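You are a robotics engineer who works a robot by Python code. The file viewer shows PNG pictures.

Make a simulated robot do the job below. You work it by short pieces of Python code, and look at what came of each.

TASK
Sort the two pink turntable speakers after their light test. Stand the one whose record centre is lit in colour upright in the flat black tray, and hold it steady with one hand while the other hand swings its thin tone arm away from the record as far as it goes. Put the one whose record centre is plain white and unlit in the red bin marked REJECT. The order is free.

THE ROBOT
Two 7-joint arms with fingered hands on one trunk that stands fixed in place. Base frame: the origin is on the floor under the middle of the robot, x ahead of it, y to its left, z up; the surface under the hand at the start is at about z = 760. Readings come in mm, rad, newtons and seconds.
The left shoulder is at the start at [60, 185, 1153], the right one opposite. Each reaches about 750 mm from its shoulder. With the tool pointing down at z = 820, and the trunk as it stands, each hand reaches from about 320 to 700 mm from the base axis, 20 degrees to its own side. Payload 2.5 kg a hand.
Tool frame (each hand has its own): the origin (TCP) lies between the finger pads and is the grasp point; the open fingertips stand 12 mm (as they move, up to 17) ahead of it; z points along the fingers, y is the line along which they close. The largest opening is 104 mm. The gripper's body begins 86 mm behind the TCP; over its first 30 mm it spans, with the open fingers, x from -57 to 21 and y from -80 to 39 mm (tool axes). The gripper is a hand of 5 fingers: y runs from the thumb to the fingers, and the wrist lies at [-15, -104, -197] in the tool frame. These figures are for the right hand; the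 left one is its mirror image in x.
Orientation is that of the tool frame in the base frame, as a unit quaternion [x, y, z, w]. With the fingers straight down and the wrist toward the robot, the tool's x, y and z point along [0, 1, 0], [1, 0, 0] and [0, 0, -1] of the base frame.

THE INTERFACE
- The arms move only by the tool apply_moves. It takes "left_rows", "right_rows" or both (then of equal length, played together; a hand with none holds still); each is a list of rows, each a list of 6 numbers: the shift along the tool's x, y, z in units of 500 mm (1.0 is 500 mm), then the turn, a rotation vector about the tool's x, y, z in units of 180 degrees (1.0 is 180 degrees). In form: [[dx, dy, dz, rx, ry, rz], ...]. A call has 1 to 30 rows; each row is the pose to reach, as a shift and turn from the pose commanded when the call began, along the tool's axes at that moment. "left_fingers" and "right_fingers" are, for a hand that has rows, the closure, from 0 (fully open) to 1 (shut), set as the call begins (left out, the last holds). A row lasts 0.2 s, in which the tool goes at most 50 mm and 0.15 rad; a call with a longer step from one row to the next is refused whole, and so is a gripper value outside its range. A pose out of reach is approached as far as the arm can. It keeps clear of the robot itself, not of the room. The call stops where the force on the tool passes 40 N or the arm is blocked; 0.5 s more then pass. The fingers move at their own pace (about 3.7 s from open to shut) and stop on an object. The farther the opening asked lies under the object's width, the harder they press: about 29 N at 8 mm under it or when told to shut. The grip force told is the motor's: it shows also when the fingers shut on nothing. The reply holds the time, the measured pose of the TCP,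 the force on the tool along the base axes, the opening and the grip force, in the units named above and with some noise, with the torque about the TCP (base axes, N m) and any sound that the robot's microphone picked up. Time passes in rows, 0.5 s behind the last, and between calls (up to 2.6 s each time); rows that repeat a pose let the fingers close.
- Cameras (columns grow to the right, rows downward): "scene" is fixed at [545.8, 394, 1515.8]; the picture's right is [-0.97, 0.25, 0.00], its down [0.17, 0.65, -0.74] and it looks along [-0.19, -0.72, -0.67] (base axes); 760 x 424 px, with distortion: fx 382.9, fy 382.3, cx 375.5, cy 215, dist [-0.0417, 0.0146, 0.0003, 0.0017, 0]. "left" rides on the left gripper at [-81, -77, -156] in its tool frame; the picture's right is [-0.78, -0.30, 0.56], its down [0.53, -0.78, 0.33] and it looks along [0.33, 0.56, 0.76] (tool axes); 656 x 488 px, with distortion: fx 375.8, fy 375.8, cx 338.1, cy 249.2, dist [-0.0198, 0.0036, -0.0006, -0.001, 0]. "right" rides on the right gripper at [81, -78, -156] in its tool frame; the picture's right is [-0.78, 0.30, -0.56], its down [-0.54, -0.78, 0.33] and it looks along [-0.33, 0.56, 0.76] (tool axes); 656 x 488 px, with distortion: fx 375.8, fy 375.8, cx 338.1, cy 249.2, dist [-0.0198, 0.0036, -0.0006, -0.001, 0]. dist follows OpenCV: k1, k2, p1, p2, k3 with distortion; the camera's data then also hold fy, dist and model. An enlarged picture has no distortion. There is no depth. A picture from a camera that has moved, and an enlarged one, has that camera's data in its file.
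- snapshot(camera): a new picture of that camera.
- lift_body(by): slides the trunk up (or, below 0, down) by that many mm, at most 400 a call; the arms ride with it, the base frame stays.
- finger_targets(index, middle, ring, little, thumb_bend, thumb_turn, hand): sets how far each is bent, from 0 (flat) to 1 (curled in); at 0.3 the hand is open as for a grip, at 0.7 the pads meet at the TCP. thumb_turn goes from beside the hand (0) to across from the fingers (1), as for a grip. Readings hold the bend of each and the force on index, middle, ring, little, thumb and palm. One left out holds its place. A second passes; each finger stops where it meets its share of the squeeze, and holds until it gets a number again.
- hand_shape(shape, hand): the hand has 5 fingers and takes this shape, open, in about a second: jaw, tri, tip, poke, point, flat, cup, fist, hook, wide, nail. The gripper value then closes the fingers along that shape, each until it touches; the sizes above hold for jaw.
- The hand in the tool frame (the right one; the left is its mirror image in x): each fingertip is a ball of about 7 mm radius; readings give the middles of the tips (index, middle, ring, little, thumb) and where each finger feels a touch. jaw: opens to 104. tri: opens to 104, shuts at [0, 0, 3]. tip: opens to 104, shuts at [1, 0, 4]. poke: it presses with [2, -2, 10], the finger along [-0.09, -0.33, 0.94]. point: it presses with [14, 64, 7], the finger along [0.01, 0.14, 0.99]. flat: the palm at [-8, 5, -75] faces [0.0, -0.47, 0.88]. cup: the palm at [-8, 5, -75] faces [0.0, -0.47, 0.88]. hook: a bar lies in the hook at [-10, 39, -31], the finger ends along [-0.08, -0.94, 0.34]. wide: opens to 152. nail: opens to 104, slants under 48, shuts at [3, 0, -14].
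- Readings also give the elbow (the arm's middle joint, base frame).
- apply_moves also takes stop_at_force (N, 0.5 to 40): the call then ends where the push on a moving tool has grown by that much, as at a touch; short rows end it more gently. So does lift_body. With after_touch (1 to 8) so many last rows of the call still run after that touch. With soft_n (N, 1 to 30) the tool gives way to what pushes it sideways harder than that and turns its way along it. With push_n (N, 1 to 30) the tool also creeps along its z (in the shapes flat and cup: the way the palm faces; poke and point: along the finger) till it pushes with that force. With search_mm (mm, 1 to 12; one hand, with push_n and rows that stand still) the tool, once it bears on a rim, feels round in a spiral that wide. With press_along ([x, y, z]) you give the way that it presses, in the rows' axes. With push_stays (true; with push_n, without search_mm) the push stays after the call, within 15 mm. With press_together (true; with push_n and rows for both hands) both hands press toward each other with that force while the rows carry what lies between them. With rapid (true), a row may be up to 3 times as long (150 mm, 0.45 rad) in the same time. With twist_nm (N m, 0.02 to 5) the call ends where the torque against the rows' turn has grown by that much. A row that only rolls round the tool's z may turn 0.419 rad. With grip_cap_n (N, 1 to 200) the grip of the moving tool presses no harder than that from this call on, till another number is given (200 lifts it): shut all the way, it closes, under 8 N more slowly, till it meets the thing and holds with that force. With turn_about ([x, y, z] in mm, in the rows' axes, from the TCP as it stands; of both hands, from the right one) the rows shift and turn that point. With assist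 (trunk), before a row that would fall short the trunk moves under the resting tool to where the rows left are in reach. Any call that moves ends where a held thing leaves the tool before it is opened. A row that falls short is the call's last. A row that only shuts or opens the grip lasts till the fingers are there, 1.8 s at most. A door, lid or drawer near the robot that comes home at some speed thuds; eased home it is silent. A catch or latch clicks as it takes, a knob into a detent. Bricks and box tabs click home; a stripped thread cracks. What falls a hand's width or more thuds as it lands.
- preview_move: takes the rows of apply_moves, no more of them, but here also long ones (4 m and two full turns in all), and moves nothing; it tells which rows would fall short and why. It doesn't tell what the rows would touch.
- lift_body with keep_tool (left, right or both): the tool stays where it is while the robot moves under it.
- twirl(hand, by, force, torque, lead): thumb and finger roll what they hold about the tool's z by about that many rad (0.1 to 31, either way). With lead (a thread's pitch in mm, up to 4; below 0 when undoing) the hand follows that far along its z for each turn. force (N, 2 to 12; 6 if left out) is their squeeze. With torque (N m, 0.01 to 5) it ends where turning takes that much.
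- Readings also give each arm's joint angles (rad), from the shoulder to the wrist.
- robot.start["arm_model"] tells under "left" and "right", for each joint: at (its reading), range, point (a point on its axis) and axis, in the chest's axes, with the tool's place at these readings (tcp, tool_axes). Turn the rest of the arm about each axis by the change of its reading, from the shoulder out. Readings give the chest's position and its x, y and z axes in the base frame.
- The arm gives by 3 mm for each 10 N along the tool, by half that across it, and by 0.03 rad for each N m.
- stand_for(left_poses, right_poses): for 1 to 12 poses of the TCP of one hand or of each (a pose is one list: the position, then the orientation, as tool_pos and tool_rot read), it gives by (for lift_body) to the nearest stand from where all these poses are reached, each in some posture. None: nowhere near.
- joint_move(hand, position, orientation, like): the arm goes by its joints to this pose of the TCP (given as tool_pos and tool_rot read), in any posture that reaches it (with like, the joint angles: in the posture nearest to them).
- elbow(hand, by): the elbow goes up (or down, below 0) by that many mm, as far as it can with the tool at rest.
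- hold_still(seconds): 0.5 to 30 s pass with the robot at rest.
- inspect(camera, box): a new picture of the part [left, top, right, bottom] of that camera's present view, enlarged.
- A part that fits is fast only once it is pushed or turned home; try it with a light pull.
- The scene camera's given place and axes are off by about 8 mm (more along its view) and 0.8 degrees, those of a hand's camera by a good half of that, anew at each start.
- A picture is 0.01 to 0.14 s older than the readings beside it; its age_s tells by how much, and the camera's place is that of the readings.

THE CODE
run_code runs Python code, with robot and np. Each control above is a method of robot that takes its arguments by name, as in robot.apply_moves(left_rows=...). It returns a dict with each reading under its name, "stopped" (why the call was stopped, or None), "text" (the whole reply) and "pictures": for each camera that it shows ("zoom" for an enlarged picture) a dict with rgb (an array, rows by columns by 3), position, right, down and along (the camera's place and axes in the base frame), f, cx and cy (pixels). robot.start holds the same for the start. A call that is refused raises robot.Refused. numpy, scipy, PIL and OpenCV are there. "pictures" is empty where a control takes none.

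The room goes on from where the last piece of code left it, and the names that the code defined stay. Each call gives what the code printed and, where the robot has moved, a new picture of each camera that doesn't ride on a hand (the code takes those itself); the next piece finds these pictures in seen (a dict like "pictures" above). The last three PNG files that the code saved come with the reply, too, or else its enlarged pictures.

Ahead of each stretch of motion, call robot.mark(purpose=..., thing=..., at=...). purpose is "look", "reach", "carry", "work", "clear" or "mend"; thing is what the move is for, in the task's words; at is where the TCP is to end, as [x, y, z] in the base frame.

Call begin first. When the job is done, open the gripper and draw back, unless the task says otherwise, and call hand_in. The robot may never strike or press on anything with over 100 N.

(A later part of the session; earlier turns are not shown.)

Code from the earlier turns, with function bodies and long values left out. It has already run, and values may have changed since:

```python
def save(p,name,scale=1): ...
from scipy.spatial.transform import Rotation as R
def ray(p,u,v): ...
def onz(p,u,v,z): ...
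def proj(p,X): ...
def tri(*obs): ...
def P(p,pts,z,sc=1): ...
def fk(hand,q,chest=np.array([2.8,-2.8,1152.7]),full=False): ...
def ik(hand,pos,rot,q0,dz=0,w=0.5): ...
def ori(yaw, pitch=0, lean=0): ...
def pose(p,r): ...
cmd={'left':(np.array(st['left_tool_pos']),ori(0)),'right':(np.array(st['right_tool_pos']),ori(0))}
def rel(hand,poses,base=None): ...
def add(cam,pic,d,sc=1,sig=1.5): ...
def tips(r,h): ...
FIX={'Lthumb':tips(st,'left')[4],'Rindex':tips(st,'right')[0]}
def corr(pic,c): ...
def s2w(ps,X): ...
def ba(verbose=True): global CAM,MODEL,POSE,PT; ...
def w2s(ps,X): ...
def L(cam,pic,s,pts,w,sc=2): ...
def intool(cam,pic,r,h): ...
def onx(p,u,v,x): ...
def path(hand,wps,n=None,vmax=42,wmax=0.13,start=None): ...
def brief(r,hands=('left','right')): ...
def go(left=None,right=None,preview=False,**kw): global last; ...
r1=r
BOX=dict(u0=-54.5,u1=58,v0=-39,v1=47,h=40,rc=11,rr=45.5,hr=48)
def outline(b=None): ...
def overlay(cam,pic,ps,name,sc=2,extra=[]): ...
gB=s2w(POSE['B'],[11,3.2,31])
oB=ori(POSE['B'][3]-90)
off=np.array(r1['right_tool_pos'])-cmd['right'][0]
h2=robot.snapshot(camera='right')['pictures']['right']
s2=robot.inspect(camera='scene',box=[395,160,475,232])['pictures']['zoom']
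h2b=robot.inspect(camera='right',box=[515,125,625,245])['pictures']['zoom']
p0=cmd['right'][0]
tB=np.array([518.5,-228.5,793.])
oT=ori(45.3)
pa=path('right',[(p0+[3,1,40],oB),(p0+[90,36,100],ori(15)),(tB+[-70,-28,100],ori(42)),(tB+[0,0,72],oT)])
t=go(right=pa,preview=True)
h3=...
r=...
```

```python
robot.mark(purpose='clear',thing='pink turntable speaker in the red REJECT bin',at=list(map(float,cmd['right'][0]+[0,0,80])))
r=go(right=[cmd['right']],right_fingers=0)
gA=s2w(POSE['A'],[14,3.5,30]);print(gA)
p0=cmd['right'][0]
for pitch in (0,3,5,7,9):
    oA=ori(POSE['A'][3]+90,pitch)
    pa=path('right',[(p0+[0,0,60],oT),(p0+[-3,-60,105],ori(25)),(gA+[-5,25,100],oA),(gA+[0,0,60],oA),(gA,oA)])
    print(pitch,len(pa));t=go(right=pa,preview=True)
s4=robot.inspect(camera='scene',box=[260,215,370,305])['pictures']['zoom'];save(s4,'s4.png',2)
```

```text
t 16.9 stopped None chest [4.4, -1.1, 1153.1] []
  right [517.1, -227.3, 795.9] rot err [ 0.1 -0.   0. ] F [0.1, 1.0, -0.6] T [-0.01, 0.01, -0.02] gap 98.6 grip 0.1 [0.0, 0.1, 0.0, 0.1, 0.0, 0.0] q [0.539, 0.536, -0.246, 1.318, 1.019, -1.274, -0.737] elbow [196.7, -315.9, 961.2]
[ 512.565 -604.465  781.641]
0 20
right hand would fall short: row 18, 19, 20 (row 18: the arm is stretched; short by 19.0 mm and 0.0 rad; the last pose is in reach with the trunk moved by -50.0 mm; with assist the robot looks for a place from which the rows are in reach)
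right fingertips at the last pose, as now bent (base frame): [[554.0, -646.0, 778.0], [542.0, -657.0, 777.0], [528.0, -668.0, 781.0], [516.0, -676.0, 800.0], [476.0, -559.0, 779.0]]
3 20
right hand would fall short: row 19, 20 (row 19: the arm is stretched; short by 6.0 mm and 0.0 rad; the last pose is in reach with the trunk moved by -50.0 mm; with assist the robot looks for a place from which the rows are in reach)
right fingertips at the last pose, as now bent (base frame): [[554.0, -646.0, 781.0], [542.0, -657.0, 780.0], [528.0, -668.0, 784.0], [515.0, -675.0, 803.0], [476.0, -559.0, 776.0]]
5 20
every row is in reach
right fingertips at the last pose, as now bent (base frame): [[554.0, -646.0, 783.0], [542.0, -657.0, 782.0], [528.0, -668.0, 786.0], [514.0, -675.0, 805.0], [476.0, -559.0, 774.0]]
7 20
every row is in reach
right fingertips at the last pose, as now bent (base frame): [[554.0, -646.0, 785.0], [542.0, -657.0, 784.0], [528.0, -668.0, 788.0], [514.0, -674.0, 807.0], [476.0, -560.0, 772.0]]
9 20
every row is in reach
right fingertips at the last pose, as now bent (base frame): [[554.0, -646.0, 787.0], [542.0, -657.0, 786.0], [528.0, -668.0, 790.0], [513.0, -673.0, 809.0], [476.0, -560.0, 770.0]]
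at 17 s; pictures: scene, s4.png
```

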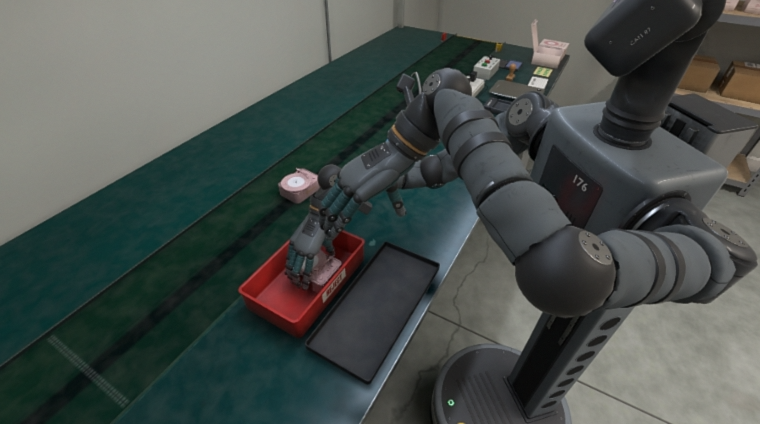

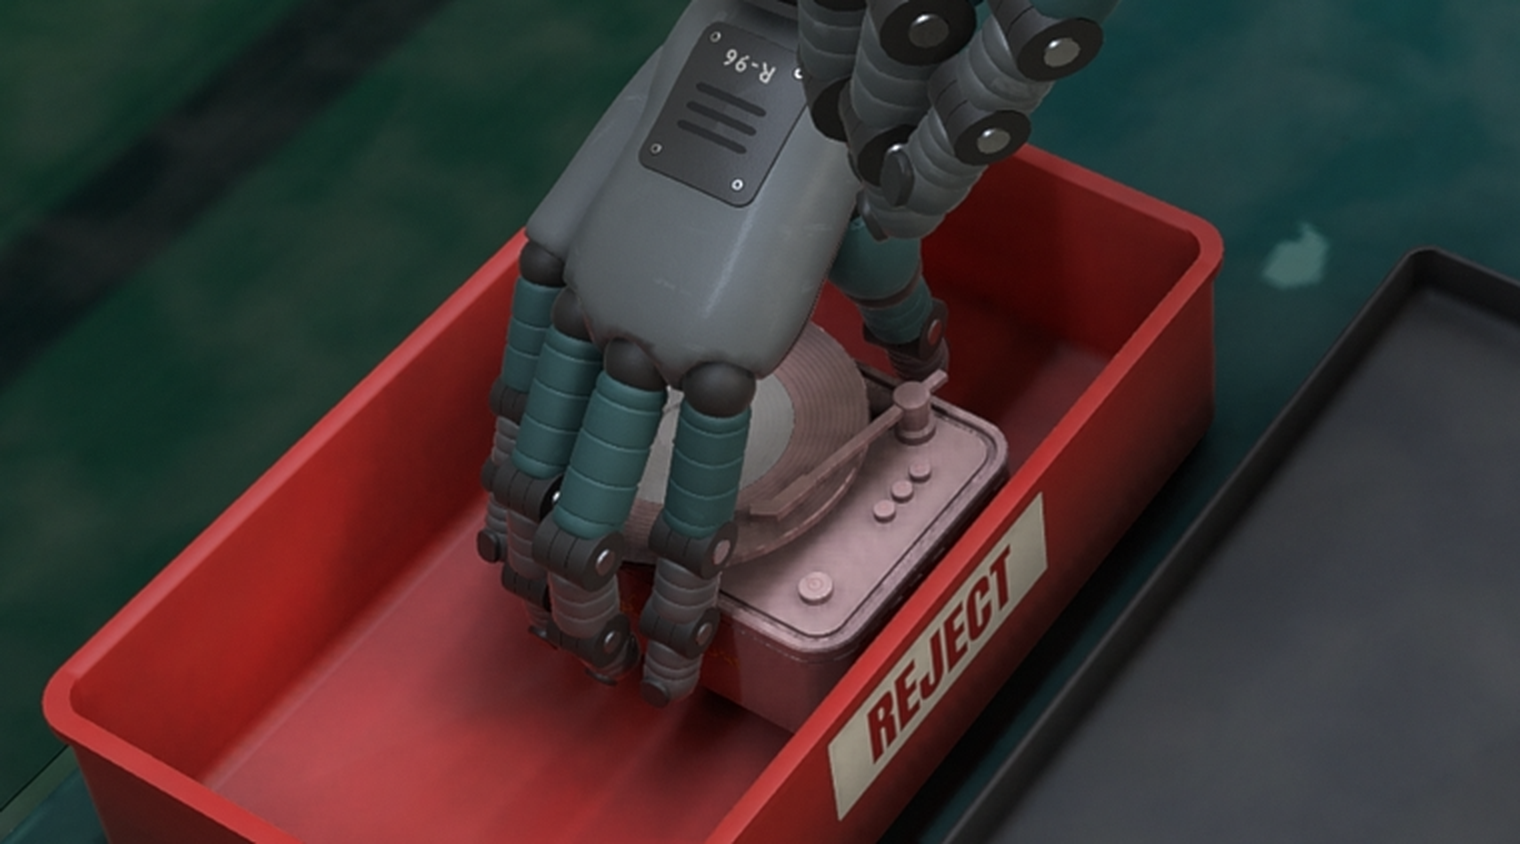

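```python
print(r['right_fingertips'])
gA=s2w(POSE['A'],[15,3.5,27.5]);oA=ori(POSE['A'][3]+90,6)
p0=cmd['right'][0]
pa1=[(p0+[0,0,z],oT) for z in (1,4,12,28,52,80)]
r=go(right=pa1,right_fingers=0)
if not r['stopped'] and abs(r['right_ft_force'][2])<1.8:
    robot.mark(purpose='reach',thing='pink turntable speaker with the lit centre',at=list(map(float,gA)))
    pa=path('right',[(p0+[-3,-70,108],ori(25)),(gA+[-5,25,100],oA),(gA+[0,0,60],oA)])
    t=go(right=pa,preview=True)
    if 'every row' in t:
        r=go(right=pa);r4=r
        h4=robot.snapshot(camera='right')['pictures']['right'];save(h4,'h4.png',2)
        h4a=robot.inspect(camera='right',box=[160,240,400,430])['pictures']['zoom'];overlay('right',h4a,POSE['A'],'o1.png')
        s4=robot.inspect(camera='scene',box=[260,135,340,210])['pictures']['zoom'];overlay('scene',s4,POSE['A'],'o2.png',extra=tips(r,'right'))
```

```text
[[6.8, 58.0, 2.8], [-11.4, 59.0, 4.6], [-28.1, 59.4, 0.4], [-43.1, 56.6, -18.7], [0.0, -59.1, 2.1]]
t 19.0 stopped None chest [4.5, -1.2, 1153.1] []
  right [515.3, -225.8, 875.2] rot err [-0.1  0.1 -0.1] F [0.1, -0.8, 0.2] T [-0.01, -0.02, -0.02] gap 98.3 grip 0.0 [0.1, 0.0, 0.0, 0.0, 0.0, 0.1] q [0.639, 0.595, -0.229, 1.477, 1.051, -1.463, -0.581] elbow [210.0, -335.1, 983.4]
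every row is in reach
right fingertips at the last pose, as now bent (base frame): [[553.0, -646.0, 842.0], [541.0, -658.0, 841.0], [527.0, -669.0, 845.0], [513.0, -675.0, 863.0], [475.0, -560.0, 830.0]]
t 23.1 stopped None chest [4.7, -1.7, 1153.8] []
  right [511.7, -606.2, 836.2] rot err [ 0.2 -0.2  0.5] F [0.1, 0.8, -0.8] T [-0.01, -0.05, 0.05] gap 98.3 grip 0.1 [0.0, 0.0, 0.0, 0.1, 0.0, 0.1] q [0.733, 0.766, 0.045, 0.749, 0.243, -0.937, 0.401] elbow [203.7, -373.5, 1019.7]
at 23 s; pictures: scene, h4.png, o1.png, o2.png
```

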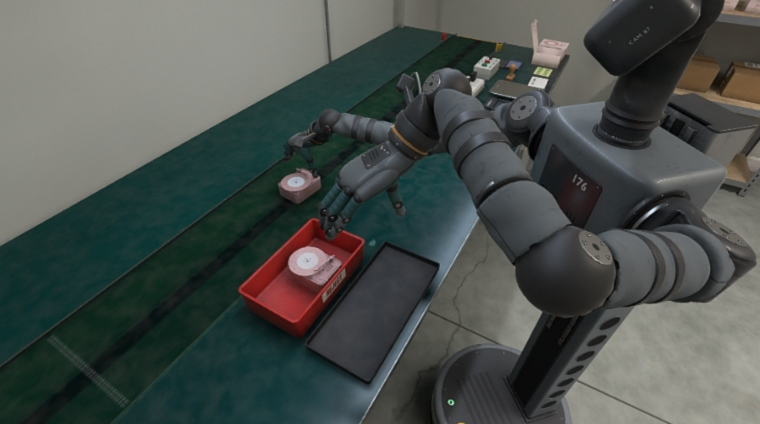

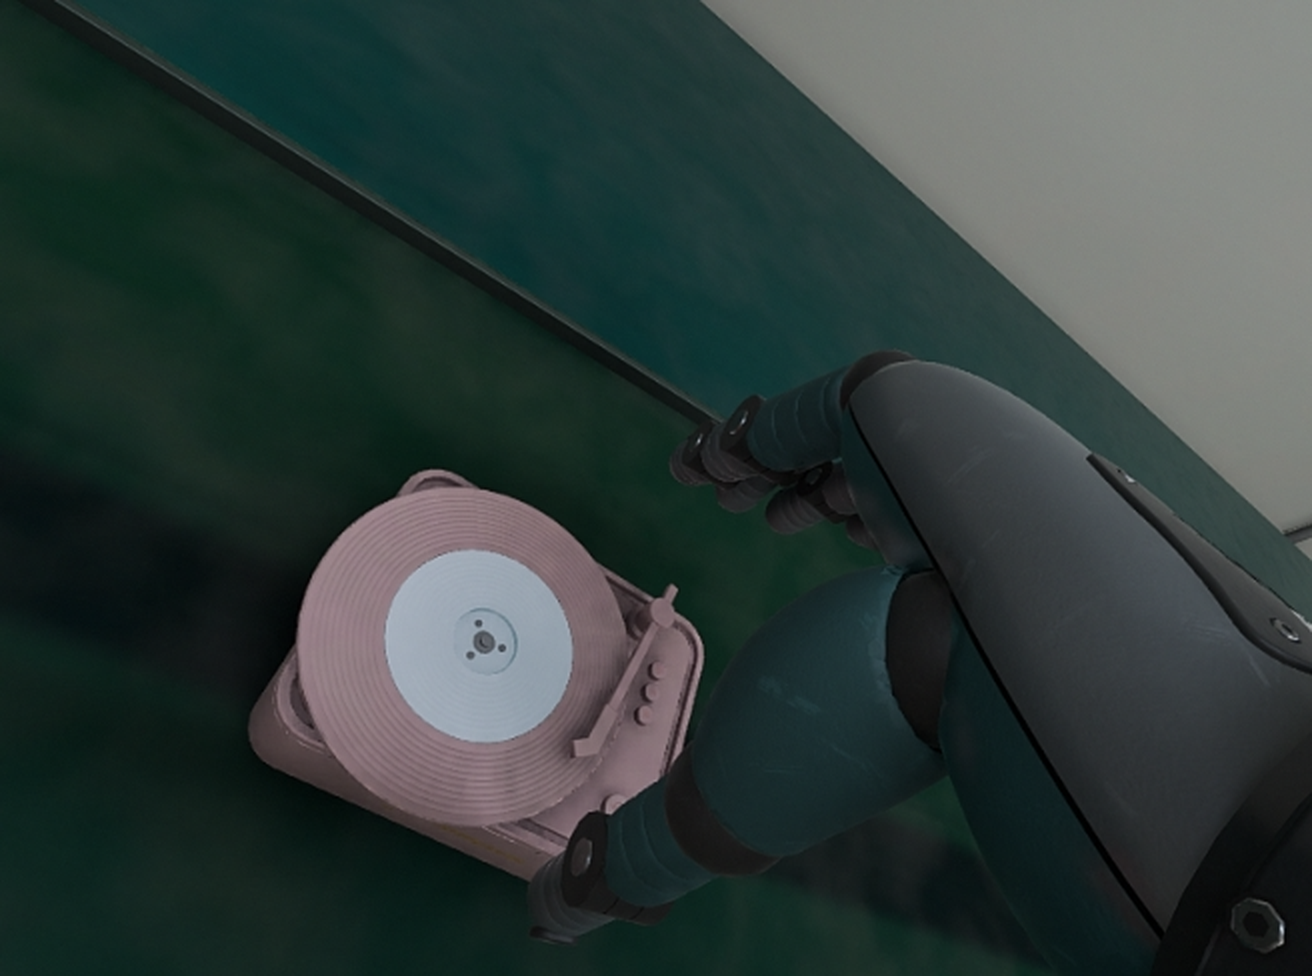

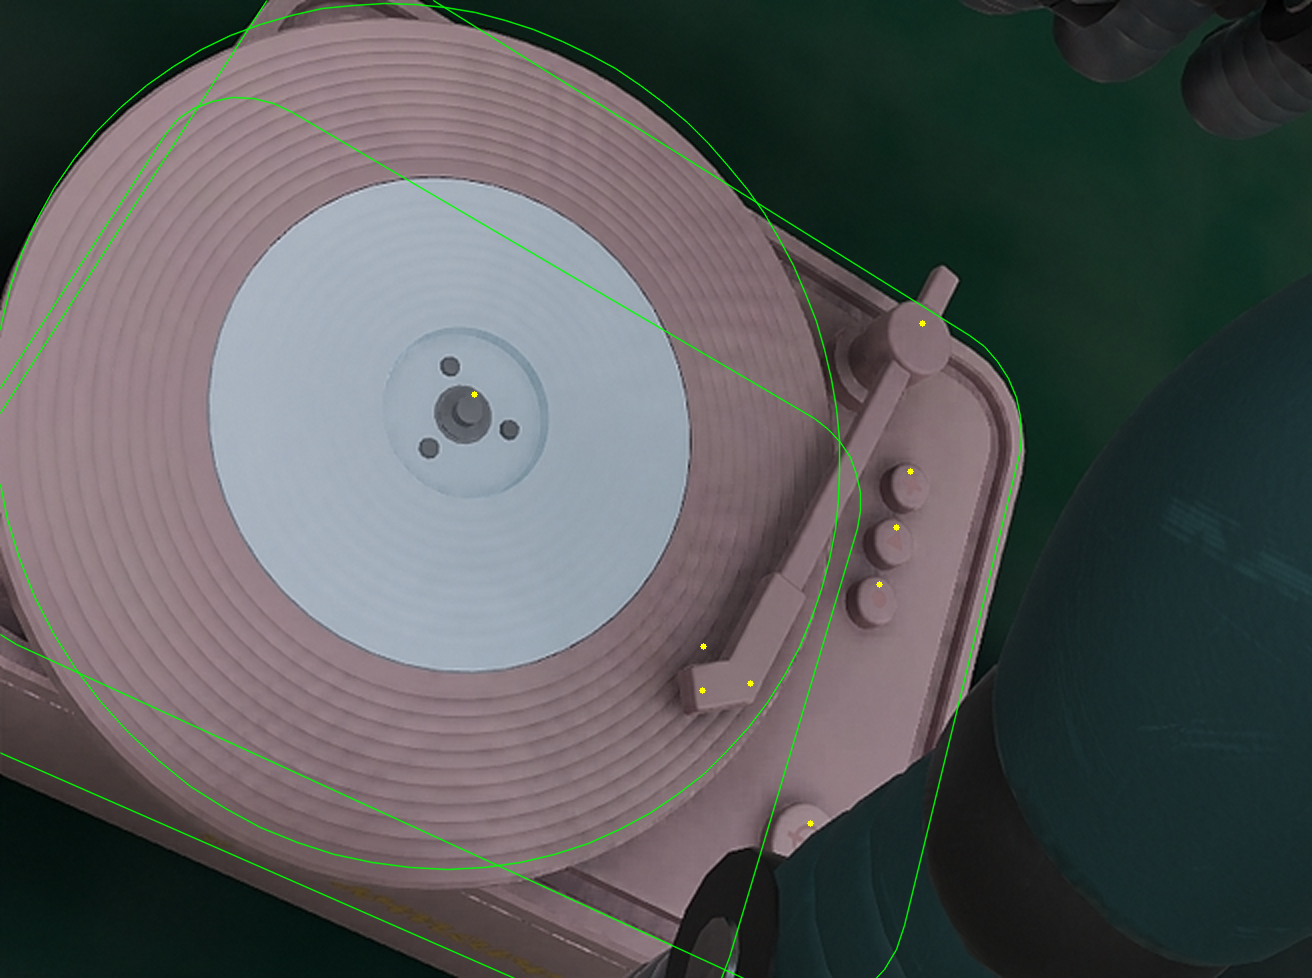

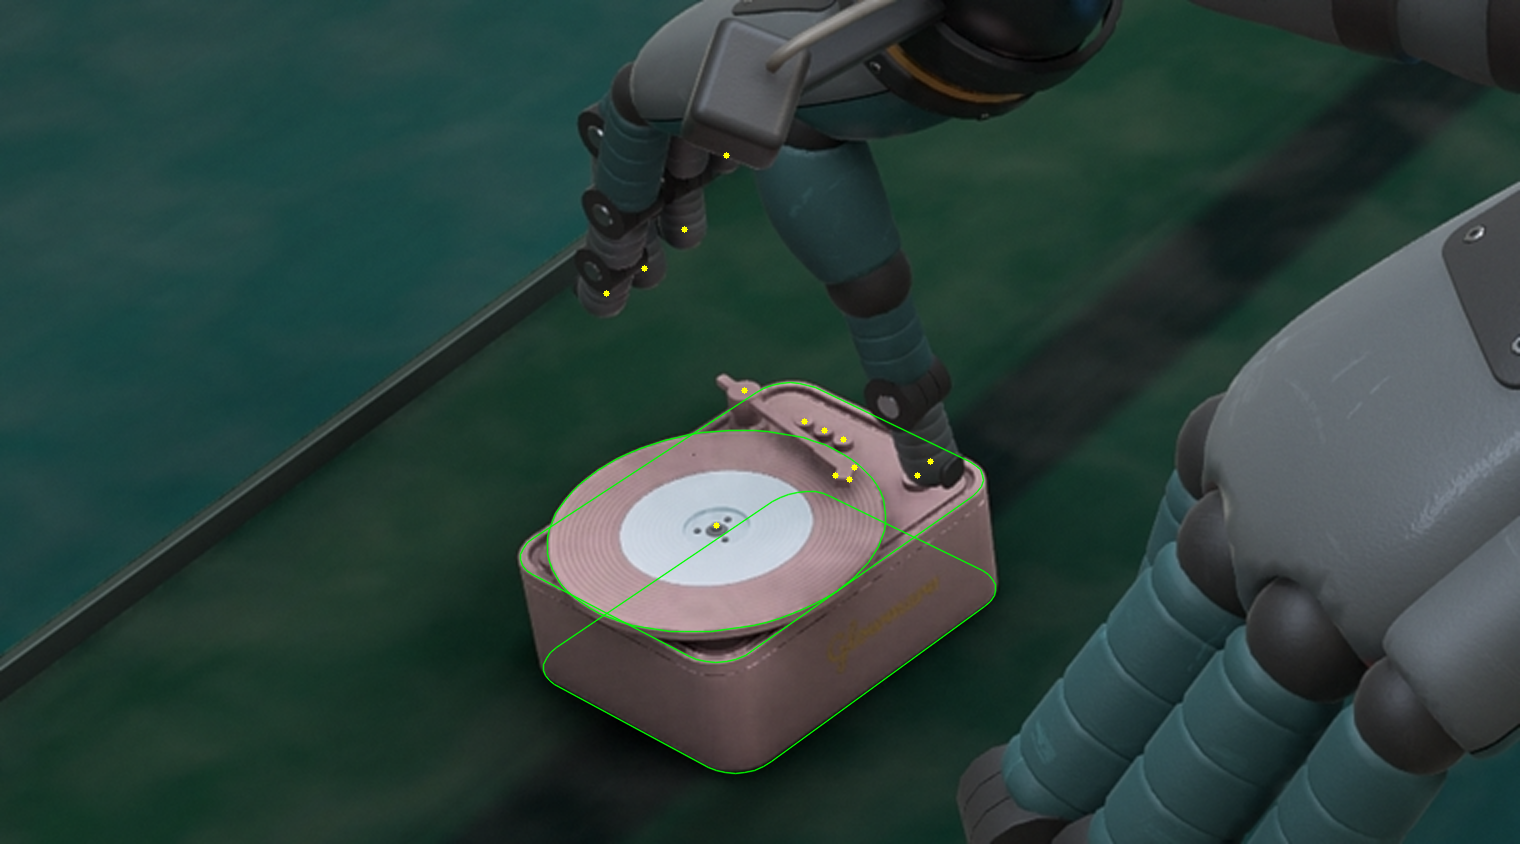

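```python
add('right',h4a,{'A.spin':(470,411),'A.piv':(919,338),'A.b1':(877,600),'A.b2':(893,542),'A.b3':(909,486),'A.he':(748,701),'A.ho':(698,708),'A.hi':(694,665)},2)
add('scene',s4,{'Rthumb4':(931,461),'Rindex4':(604,294),'Rring4':(684,227)},2,2)
tp=tips(r4,'right');FIX.update(Rthumb4=tp[4],Rindex4=tp[0],Rring4=tp[2])
ba(1)
def sync(r,h): cmd[h]=(np.array(r[h+'_tool_pos']),R.from_quat(r[h+'_tool_rot']))
sync(r4,'right')
gA=s2w(POSE['A'],[15,4.3,28]);oA=ori(POSE['A'][3]+90,6);print(gA)
pa=path('right',[(gA,oA)],n=6)
t=go(right=pa,preview=True)
if 'every row' in t:
    robot.mark(purpose='reach',thing='pink turntable speaker with the lit centre',at=list(map(float,gA)))
    r=go(right=pa)
    print(w2s(POSE['A'],tips(r,'right')))
    if not r['stopped'] and abs(r['right_ft_force'][2])<3 and np.linalg.norm(r['right_tool_pos']-gA)<3:
        r=go(right=[cmd['right']],right_fingers=0.3,grip_cap_n=18)
    print(r['text'][r['text'].find('right_tool_pos'):])
    h5=robot.snapshot(camera='right')['pictures']['right'];save(h5,'h5.png',2)
    s5=robot.inspect(camera='scene',box=[260,140,340,210])['pictures']['zoom'];save(s5,'s5.png',2)
```

```text
cost 24.059252771993066 384
cscene [ 7.233 -0.722  9.215  0.007  0.004 -0.004] +- [2.098 2.145 2.036 0.002 0.002 0.002]
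cleft [-1.939  1.487  0.667 -0.003 -0.002  0.002] +- [2.138 1.948 3.025 0.004 0.004 0.004]
cright [ 2.543 -0.438  1.029  0.005  0.006  0.007] +- [0.739 1.114 1.02  0.003 0.002 0.002]
mspin [-15.     -0.     49.513] +- [0.1   0.1   0.966]
mpow [ 40.426 -22.005  43.551] +- [0.561 1.224 1.002]
mpiv [30.614 34.034 54.466] +- [0.773 1.018 1.013]
mb1 [40.723  6.781 43.43 ] +- [0.376 1.222 1.011]
mb2 [40.774 14.461 43.298] +- [0.431 1.226 1.014]
mb3 [40.723 22.171 43.218] +- [0.465 1.226 1.019]
mhe [ 23.873 -15.294  53.464] +- [0.462 0.891 1.02 ]
mho [ 18.66  -18.432  53.689] +- [0.507 0.79  1.015]
mhi [ 16.77  -14.623  53.772] +- [0.45  0.755 1.019]
sA [ 521.019 -591.711  751.871 -140.977] +- [0.644 1.049 1.352 1.228]
sB [ 165.463 -379.024  760.507   97.023] +- [0.716 0.793 0.951 1.235]
res right binC2 [1.899 2.5  ]
[ 512.073 -604.497  779.871]
every row is in reach
right fingertips at the last pose, as now bent (base frame): [[553.0, -645.0, 785.0], [541.0, -657.0, 785.0], [527.0, -667.0, 789.0], [513.0, -674.0, 807.0], [476.0, -558.0, 774.0]]
t 24.9 stopped None chest [4.8, -1.7, 1153.8] []
  right [513.1, -604.5, 780.7] rot err [-0.1  0.  -0.1] F [0.6, -0.7, -0.2] T [-0.01, -0.02, 0.01] gap 98.3 grip 0.0 [0.0, 0.0, 0.0, 0.1, 0.1, 0.1] q [0.824, 0.703, 0.005, 0.435, 0.185, -0.689, 0.398] elbow [225.6, -362.0, 1028.5]
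[[  8.851  61.754  31.831]
 [ 25.655  64.095  30.494]
 [ 42.349  64.035  34.735]
 [ 57.321  59.222  53.453]
 [ 14.163 -53.599  20.505]]
t 26.1 stopped None chest [4.8, -1.7, 1153.8] []
  right [512.7, -604.6, 780.6] rot err [ 0.   0.1 -0. ] F [0.2, 0.2, 0.7] T [0.02, 0.05, 0.01] gap 88.1 grip 11.7 [4.0, 1.0, 1.4, 0.0, 7.0, 0.1] q [0.824, 0.703, 0.005, 0.435, 0.185, -0.691, 0.398] elbow [225.6, -362.0, 1028.5]
right_tool_pos: [512.7, -604.6, 780.6]
right_tool_rot: [0.941, 0.333, 0.017, 0.049]
right_ft_force: [0.2, 0.2, 0.7]
right_mean force: [-0.63, 0.31, 0.44]
right_ft_torque: [0.02, 0.05, 0.01]
right_finger_gap: 88.1
right_finger_force: 11.7
right_shape: jaw
right_bend: [0.35, 0.37, 0.38, 0.41, 0.37, 0.99]
right_finger forces: [4.0, 1.0, 1.4, 0.0, 7.0, 0.1]
right_fingertips: [[6.6, 50.6, 5.2], [-11.2, 50.4, 4.9], [-26.7, 50.3, -0.1], [-41.4, 45.4, -13.8], [-0.4, -47.1, 4.1]]
right_touch: [[6.9, 45.5, -7.0], [-10.3, 43.8, 2.8], [-26.9, 44.1, -0.5], -, [0.8, -42.4, 4.4]]
right_joint angles: [0.824, 0.703, 0.005, 0.435, 0.185, -0.691, 0.398]
right_elbow: [225.6, -362.0, 1028.5]
right joints allow a turn about the tool's z of: [0.175, -0.175]
trunk travel left (down, up): [-708.0, 142.0]
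chest position: [4.8, -1.7, 1153.8]
chest axes: [[1.0, 0.0, -0.004], [0.0, 1.0, 0.0023], [0.004, -0.0023, 1.0]]
at 26 s; pictures: scene, h5.png, s5.png
```

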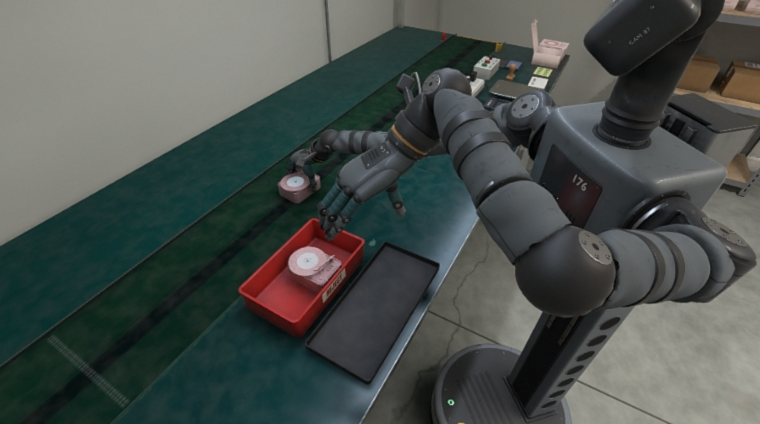

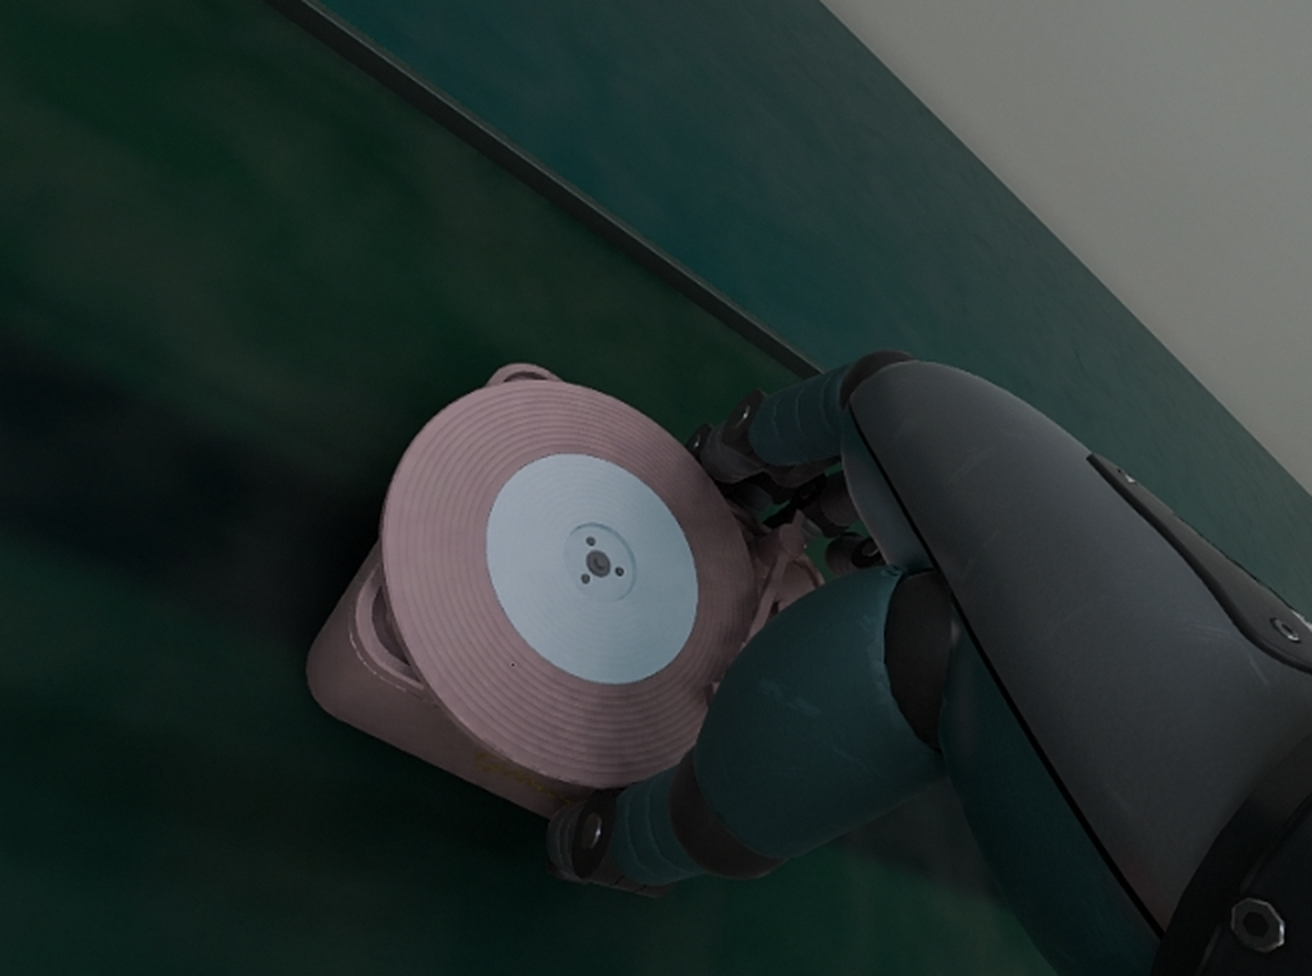

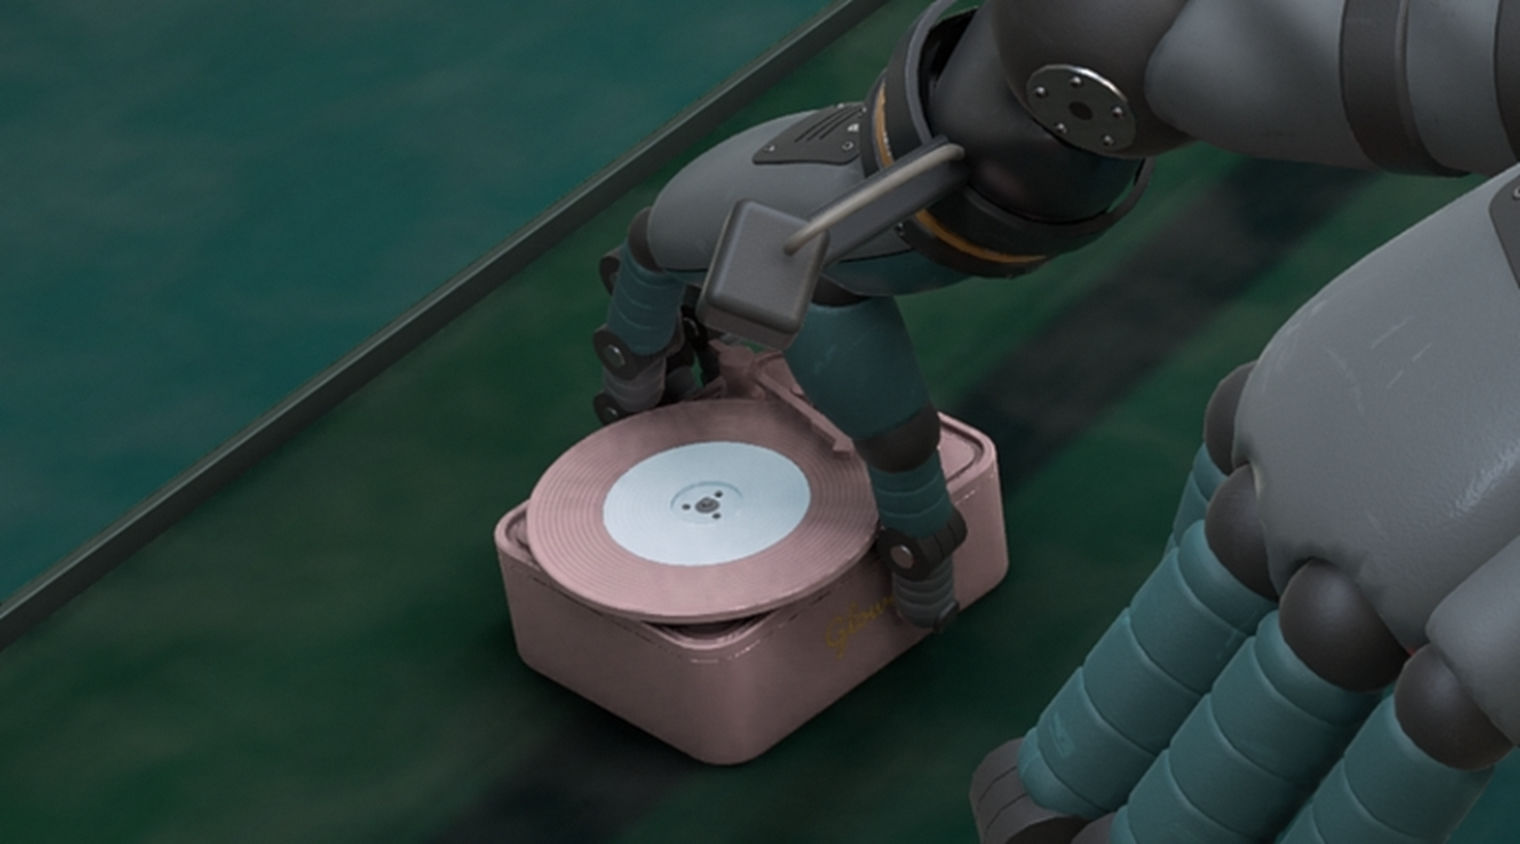

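```python
r5=r
sync(r5,'left')
for s_ in (0,40,70):
    c=np.array([396,-111,763.])+s_*np.array([.707,.707,0])
    PA=np.r_[c-3.7*np.array([.707,-.707,0]),-135]
    tA=s2w(PA,[14.5,4.5,29]);oT=ori(-45,6)
    p0=cmd['right'][0]
    pr=path('right',[(p0+[0,0,50],oA),(p0+[-45,150,125],oA),(tA+[-5,-40,100],oT),(tA+[0,0,40],oT),(tA,oT)],n=24)
    print('s',s_,tA)
    for lean in (-35,-45):
        oL=ori(-45,0,lean);gL=s2w(PA,[-30,3.7,33]);wL=gL-oL.apply([0,0,150])
        pl=path('left',[(wL,oL)],n=24)
        t=go(left=pl,right=pr,preview=True)
        t=go(left=path('left',[(wL,oL),(gL,oL)]),preview=True)
        q=np.array(r5['left_joint angles'])
        for p,o in path('left',[(wL,oL),(gL,oL)]): q,e=ik('left',p,o,q)
        print(lean,'qL',q,round(e,1),fk('left',q,full=True)[2][[3,5]].round())
```

```text
s 0 [ 386.313 -121.819  792.   ]
every row is in reach
left fingertips at the last pose, as now bent (base frame): [[514.0, -73.0, 920.0], [524.0, -65.0, 910.0], [537.0, -54.0, 903.0], [551.0, -35.0, 910.0], [435.0, 13.0, 917.0]]
right fingertips at the last pose, as now bent (base frame): [[430.0, -153.0, 794.0], [417.0, -164.0, 795.0], [405.0, -175.0, 799.0], [391.0, -182.0, 813.0], [357.0, -88.0, 785.0]]
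every row is in reach
left fingertips at the last pose, as now bent (base frame): [[454.0, -134.0, 798.0], [464.0, -126.0, 787.0], [476.0, -115.0, 781.0], [490.0, -96.0, 787.0], [375.0, -48.0, 795.0]]
-35 qL [ 0.902  0.36  -1.295  1.322  1.559 -0.735  0.039] 0.0 [[266. 262. 996.]
 [432.  73. 949.]]
every row is in reach
left fingertips at the last pose, as now bent (base frame): [[529.0, -59.0, 905.0], [537.0, -52.0, 892.0], [549.0, -42.0, 883.0], [563.0, -23.0, 886.0], [449.0, 27.0, 901.0]]
right fingertips at the last pose, as now bent (base frame): [[430.0, -153.0, 794.0], [417.0, -164.0, 795.0], [405.0, -175.0, 799.0], [391.0, -182.0, 813.0], [357.0, -88.0, 785.0]]
every row is in reach
left fingertips at the last pose, as now bent (base frame): [[454.0, -134.0, 799.0], [463.0, -127.0, 786.0], [474.0, -117.0, 777.0], [489.0, -98.0, 780.0], [375.0, -48.0, 795.0]]
-45 qL [ 0.823  0.311 -1.159  1.158  1.775 -0.836 -0.187] 0.0 [[258. 250. 980.]
 [450.  90. 925.]]
s 40 [414.593 -93.539 792.   ]
every row is in reach
left fingertips at the last pose, as now bent (base frame): [[542.0, -45.0, 920.0], [553.0, -36.0, 910.0], [565.0, -25.0, 903.0], [579.0, -7.0, 910.0], [463.0, 41.0, 918.0]]
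right fingertips at the last pose, as now bent (base frame): [[458.0, -125.0, 794.0], [445.0, -136.0, 795.0], [433.0, -147.0, 799.0], [419.0, -153.0, 813.0], [385.0, -59.0, 785.0]]
every row is in reach
left fingertips at the last pose, as now bent (base frame): [[482.0, -106.0, 798.0], [492.0, -97.0, 787.0], [504.0, -87.0, 781.0], [519.0, -68.0, 788.0], [403.0, -20.0, 795.0]]
-35 qL [ 0.909  0.361 -1.22   1.19   1.671 -0.817 -0.142] 0.0 [[268. 263. 999.]
 [460. 101. 949.]]
every row is in reach
left fingertips at the last pose, as now bent (base frame): [[557.0, -31.0, 905.0], [566.0, -23.0, 892.0], [577.0, -14.0, 883.0], [592.0, 6.0, 886.0], [477.0, 55.0, 901.0]]
right fingertips at the last pose, as now bent (base frame): [[458.0, -125.0, 794.0], [445.0, -136.0, 795.0], [433.0, -147.0, 799.0], [419.0, -153.0, 813.0], [385.0, -59.0, 785.0]]
every row is in reach
left fingertips at the last pose, as now bent (base frame): [[482.0, -106.0, 799.0], [491.0, -99.0, 786.0], [502.0, -89.0, 777.0], [517.0, -70.0, 780.0], [403.0, -20.0, 795.0]]
-45 qL [ 0.855  0.292 -1.091  0.992  1.847 -0.944 -0.333] 0.0 [[265. 246. 986.]
 [478. 119. 925.]]
s 70 [435.803 -72.329 792.   ]
every row is in reach
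left fingertips at the last pose, as now bent (base frame): [[564.0, -24.0, 921.0], [574.0, -15.0, 910.0], [586.0, -4.0, 904.0], [600.0, 14.0, 911.0], [485.0, 63.0, 918.0]]
right fingertips at the last pose, as now bent (base frame): [[479.0, -104.0, 794.0], [466.0, -115.0, 795.0], [455.0, -126.0, 799.0], [440.0, -132.0, 813.0], [406.0, -38.0, 785.0]]
every row is in reach
left fingertips at the last pose, as now bent (base frame): [[503.0, -85.0, 798.0], [513.0, -76.0, 787.0], [526.0, -65.0, 781.0], [540.0, -47.0, 788.0], [424.0, 2.0, 795.0]]
-35 qL [ 0.924  0.346 -1.166  1.065  1.738 -0.887 -0.272] 0.0 [[ 272.  259. 1002.]
 [ 482.  122.  949.]]
every row is in reach
left fingertips at the last pose, as now bent (base frame): [[578.0, -9.0, 905.0], [587.0, -2.0, 892.0], [598.0, 8.0, 883.0], [613.0, 27.0, 886.0], [499.0, 77.0, 901.0]]
right fingertips at the last pose, as now bent (base frame): [[479.0, -104.0, 794.0], [466.0, -115.0, 795.0], [455.0, -126.0, 799.0], [440.0, -132.0, 813.0], [406.0, -38.0, 785.0]]
left hand would fall short: row 11 (row 11: the arm is stretched; short by 3.0 mm and 0.0 rad; another posture of the arm reaches the last pose; with assist the robot looks for a place from which the rows are in reach)
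left fingertips at the last pose, as now bent (base frame): [[503.0, -85.0, 799.0], [512.0, -77.0, 786.0], [523.0, -68.0, 777.0], [538.0, -48.0, 780.0], [424.0, 1.0, 795.0]]
-45 qL [ 0.889  0.255 -1.03   0.825  1.874 -1.038 -0.447] 0.0 [[272. 236. 993.]
 [499. 140. 925.]]
at 26 s; pictures: scene
```

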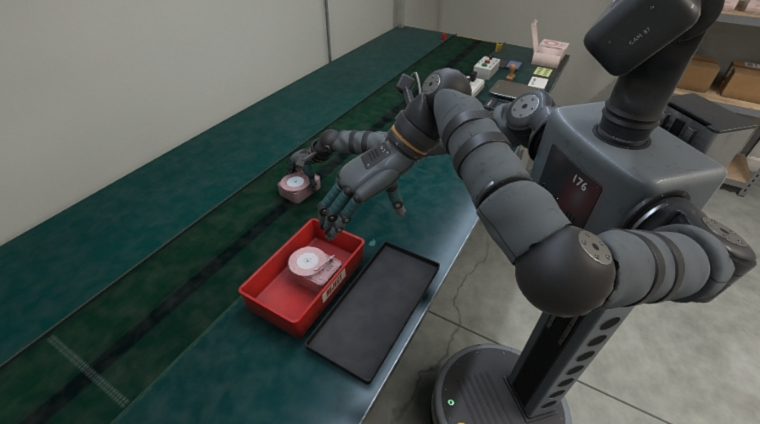

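```python
c=np.array([396,-111,763.])+12*np.array([.707,.707,0])
PA=np.r_[c-3.7*np.array([.707,-.707,0]),-135]
tA=s2w(PA,[14.5,4.5,29]);oT=ori(-45,6)
robot.mark(purpose='carry',thing='pink turntable speaker with the lit centre, to the flat black tray',at=list(map(float,tA)))
p0=cmd['right'][0]
r=go(right=[(p0+[0,0,z],oA) for z in (1,5,13,25)]);print(r['right_touch'])
h6=robot.snapshot(camera='right')['pictures']['right']
def blob(p):
    a=p['rgb'].astype(int);m=((a[...,2]>110)&(a[...,2]-a[...,0]>12)).astype(np.uint8);m[:200]=0;m[370:]=0;m[:,:220]=0;m[:,370:]=0
    y,x=np.nonzero(m);return np.array([x.mean(),y.mean()])
print(blob(h5),blob(h6))
if not r['stopped'] and r['right_finger_force']>9 and np.linalg.norm(blob(h5)-blob(h6))<10:
    oL=ori(-45,0,-40);gL=s2w(PA,[-30,3.7,33]);wL=gL-oL.apply([0,0,165])
    pr=path('right',[(p0+[-4,12,65],oA),(p0+[-45,150,125],oA),(tA+[8,-60,108],oT),(tA+[0,0,70],oT),(tA+[0,0,25],oT)],n=20)
    pl=path('left',[(wL,oL)],n=14);pl+= [pl[-1]]*6
    t=go(left=pl,right=pr,preview=True)
    if 'every row' in t:
        r=go(left=pl,right=pr);r7=r;print(r['right_touch'])
h7=robot.snapshot(camera='right')['pictures']['right'];save(h7,'h7.png',2)
l7=robot.snapshot(camera='left')['pictures']['left'];save(l7,'l7.png',2)
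```

```text
t 28.0 stopped None chest [5.1, -2.0, 1153.8] []
  right [513.5, -603.2, 806.4] rot err [-0.1  0.1 -0.1] F [0.5, -0.5, -2.4] T [0.03, 0.03, -0.01] gap 83.1 grip 17.9 [9.1, 4.3, 2.7, 0.1, 16.1, 0.1] q [0.745, 0.73, 0.03, 0.648, 0.201, -0.841, 0.428] elbow [210.9, -367.9, 1016.3]
[[6.5, 44.9, -5.6], [-11.0, 44.9, 2.7], [-27.6, 43.5, 0.3], None, [0.6, -42.8, 4.3]]
[295.548 284.114] [296.261 283.187]
every row is in reach
left fingertips at the last pose, as now bent (base frame): [[537.0, -51.0, 925.0], [546.0, -43.0, 913.0], [558.0, -32.0, 905.0], [573.0, -13.0, 910.0], [458.0, 36.0, 921.0]]
right fingertips at the last pose, as now bent (base frame): [[437.0, -144.0, 820.0], [424.0, -155.0, 820.0], [412.0, -166.0, 824.0], [399.0, -174.0, 838.0], [366.0, -80.0, 811.0]]
t 33.2 stopped None chest [4.2, 0.1, 1153.7] []
  left [499.3, -5.6, 923.4] rot err [-0.1 -0.3  0.2] F [-0.1, -0.5, -0.5] T [-0.01, 0.0, -0.03] gap 103.8 grip 0.1 [0.1, 0.1, 0.0, 0.0, 0.0, 0.1] q [1.148, 0.445, -1.093, 1.108, 1.883, -1.126, -0.148] elbow [295.9, 285.9, 1056.7]
  right [397.1, -112.5, 819.3] rot err [-0.2  0.  -0.4] F [0.3, -0.1, -2.7] T [-0.04, 0.02, 0.01] gap 83.3 grip 18.6 [9.0, 4.9, 3.0, 0.1, 16.4, 0.0] q [0.143, -0.005, -0.613, 2.011, -0.707, -1.892, 1.091] elbow [117.2, -169.9, 889.5]
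[[6.4, 44.5, -6.0], [-11.1, 44.5, 3.3], [-28.0, 43.7, -0.2], None, [0.5, -41.8, 3.9]]
at 33 s; pictures: scene, h7.png, l7.png
```

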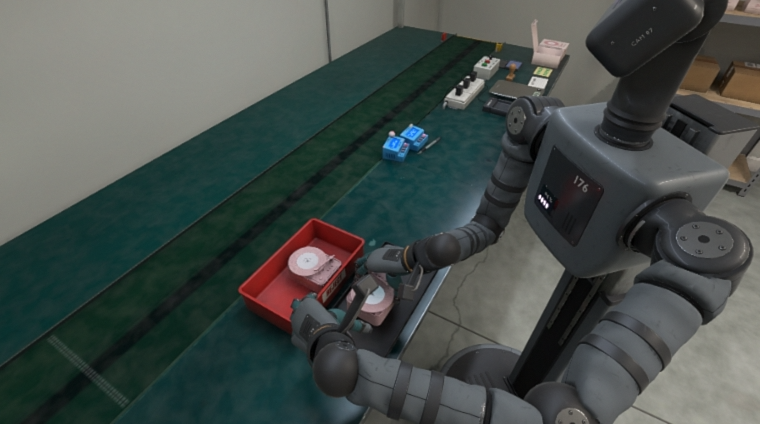

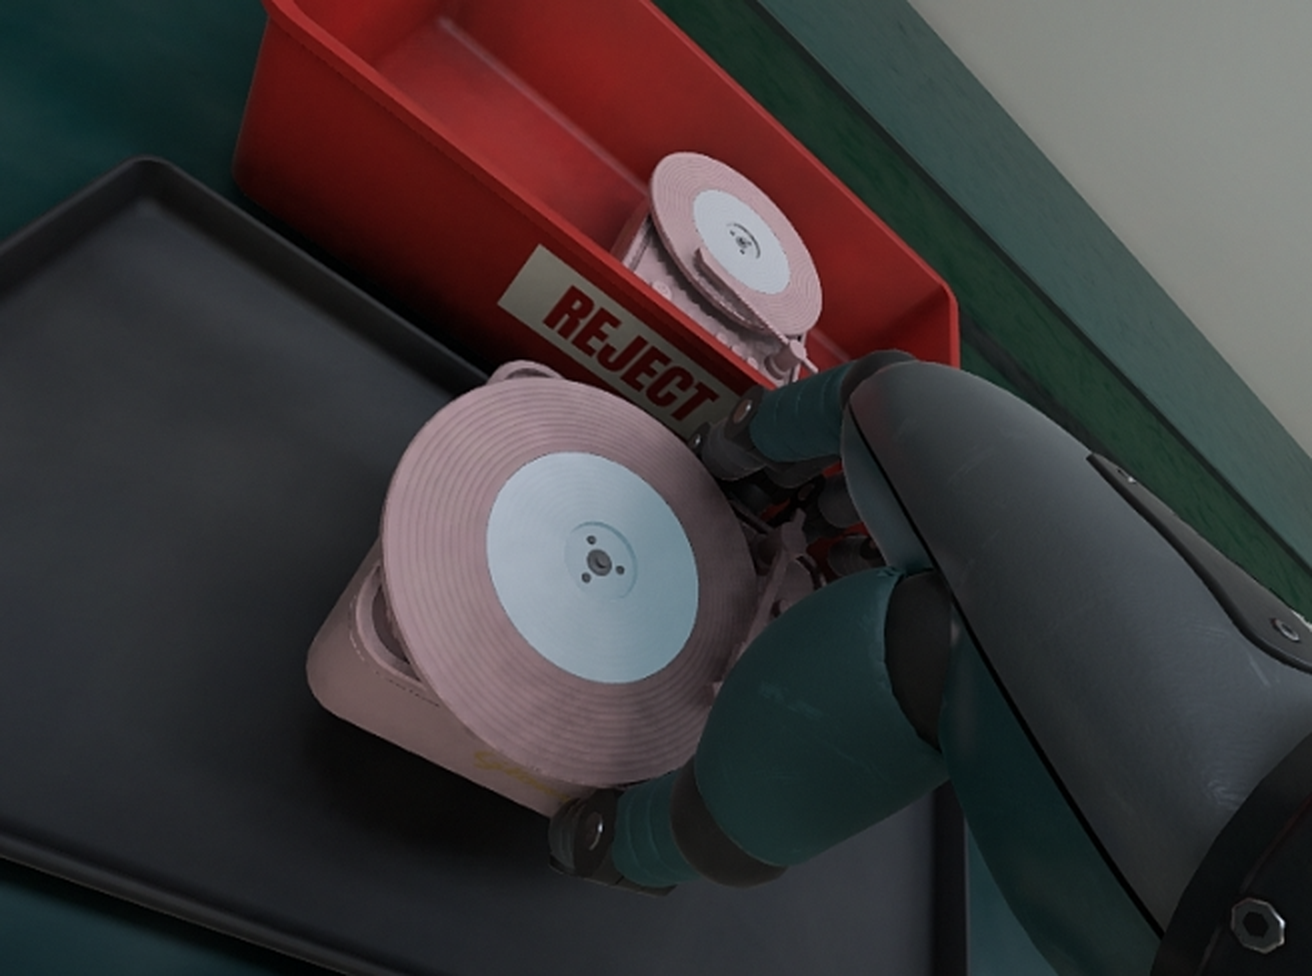

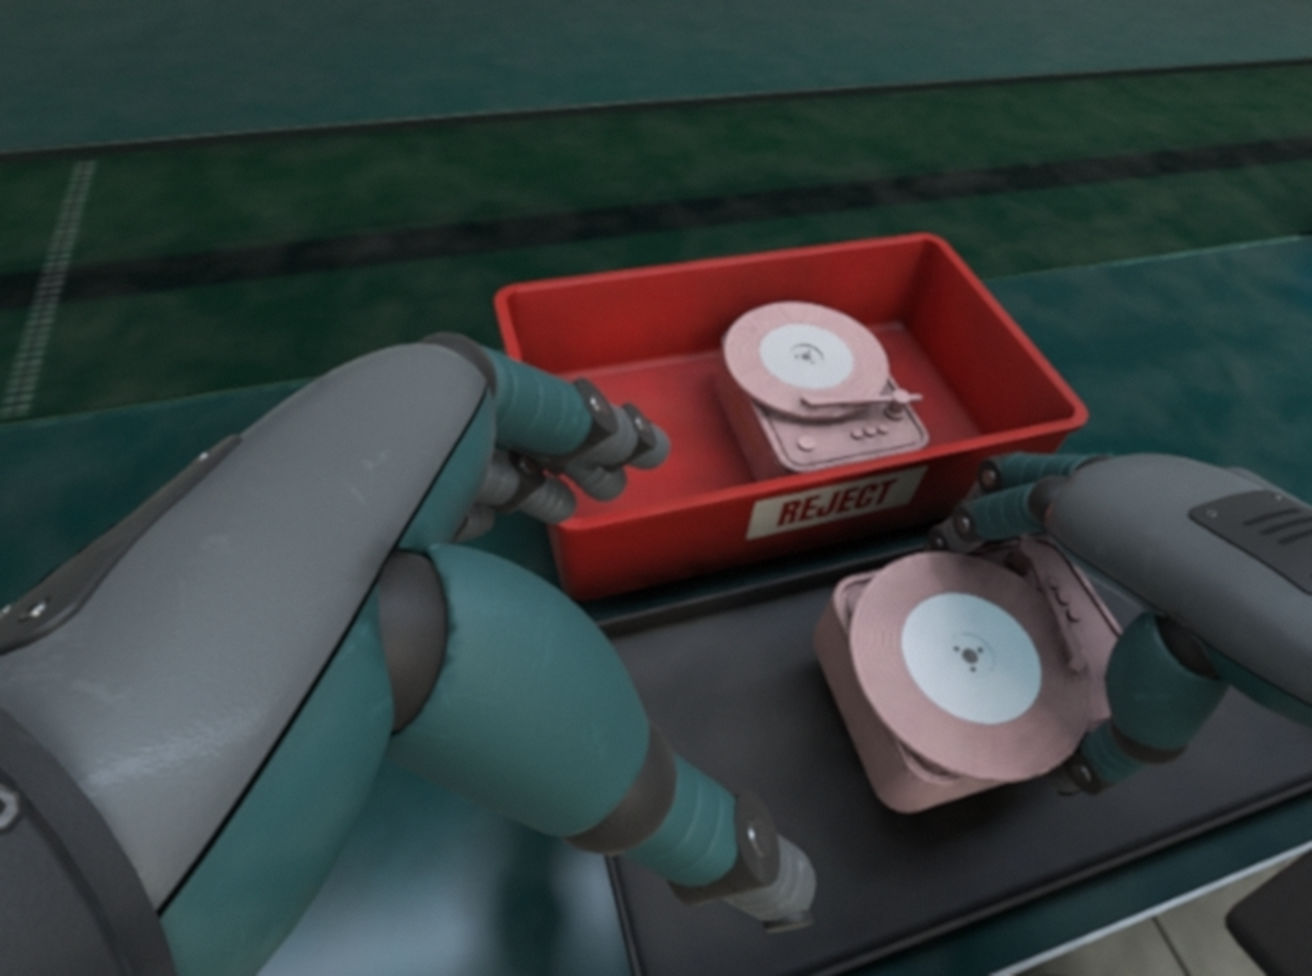

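```python
sync(r7,'right');sync(r7,'left')
r=go(right=[(tA+[0,0,z],oT) for z in (22,17,12,8,5,3,1,-1,-3,-5,-7)],stop_at_force=2.5)
print(r['right_touch'])
r8=r
if r['stopped']:
    robot.mark(purpose='clear',thing='pink turntable speaker in the flat black tray',at=list(map(float,cmd['right'][0]+[0,0,60])))
    r=go(right=[cmd['right']],right_fingers=0);r8b=r
h8=robot.inspect(camera='right',box=[140,170,430,420])['pictures']['zoom'];save(h8,'h8.png',2)
l8=robot.inspect(camera='left',box=[345,140,600,420])['pictures']['zoom'];save(l8,'l8.png',2)
s8=robot.inspect(camera='scene',box=[370,50,570,170])['pictures']['zoom'];save(s8,'s8.png',1.5)
```

```text
t 35.6 stopped stopped in row 9 (right hand): the force on the tool changed by as much as was asked; the commanded pose now lies on the row's line, as far along as the tool got chest [4.1, 0.0, 1153.7] []
  right [394.8, -112.3, 791.7] rot err [0. 0. 0.] F [-0.6, -0.8, -1.1] T [0.07, 0.06, 0.01] gap 82.2 grip 18.1 [8.7, 4.8, 2.6, 0.0, 16.0, 0.1] q [0.091, 0.012, -0.606, 1.958, -0.691, -1.796, 1.152] elbow [100.7, -175.3, 888.6]
[[6.1, 44.5, -4.8], [-12.0, 44.5, 3.4], [-27.0, 44.0, -0.8], None, [-0.2, -41.4, 3.8]]
t 37.5 stopped None chest [4.0, 0.1, 1153.7] []
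  right [396.3, -112.3, 792.9] rot err [-0.1 -0.1  0. ] F [0.1, 0.2, -0.1] T [0.0, 0.0, 0.01] gap 100.7 grip 0.0 [0.0, 0.0, 0.0, 0.1, 0.0, 0.0] q [0.093, 0.012, -0.607, 1.953, -0.691, -1.792, 1.155] elbow [100.7, -175.3, 888.6]
at 38 s; pictures: scene, h8.png, l8.png, s8.png
```

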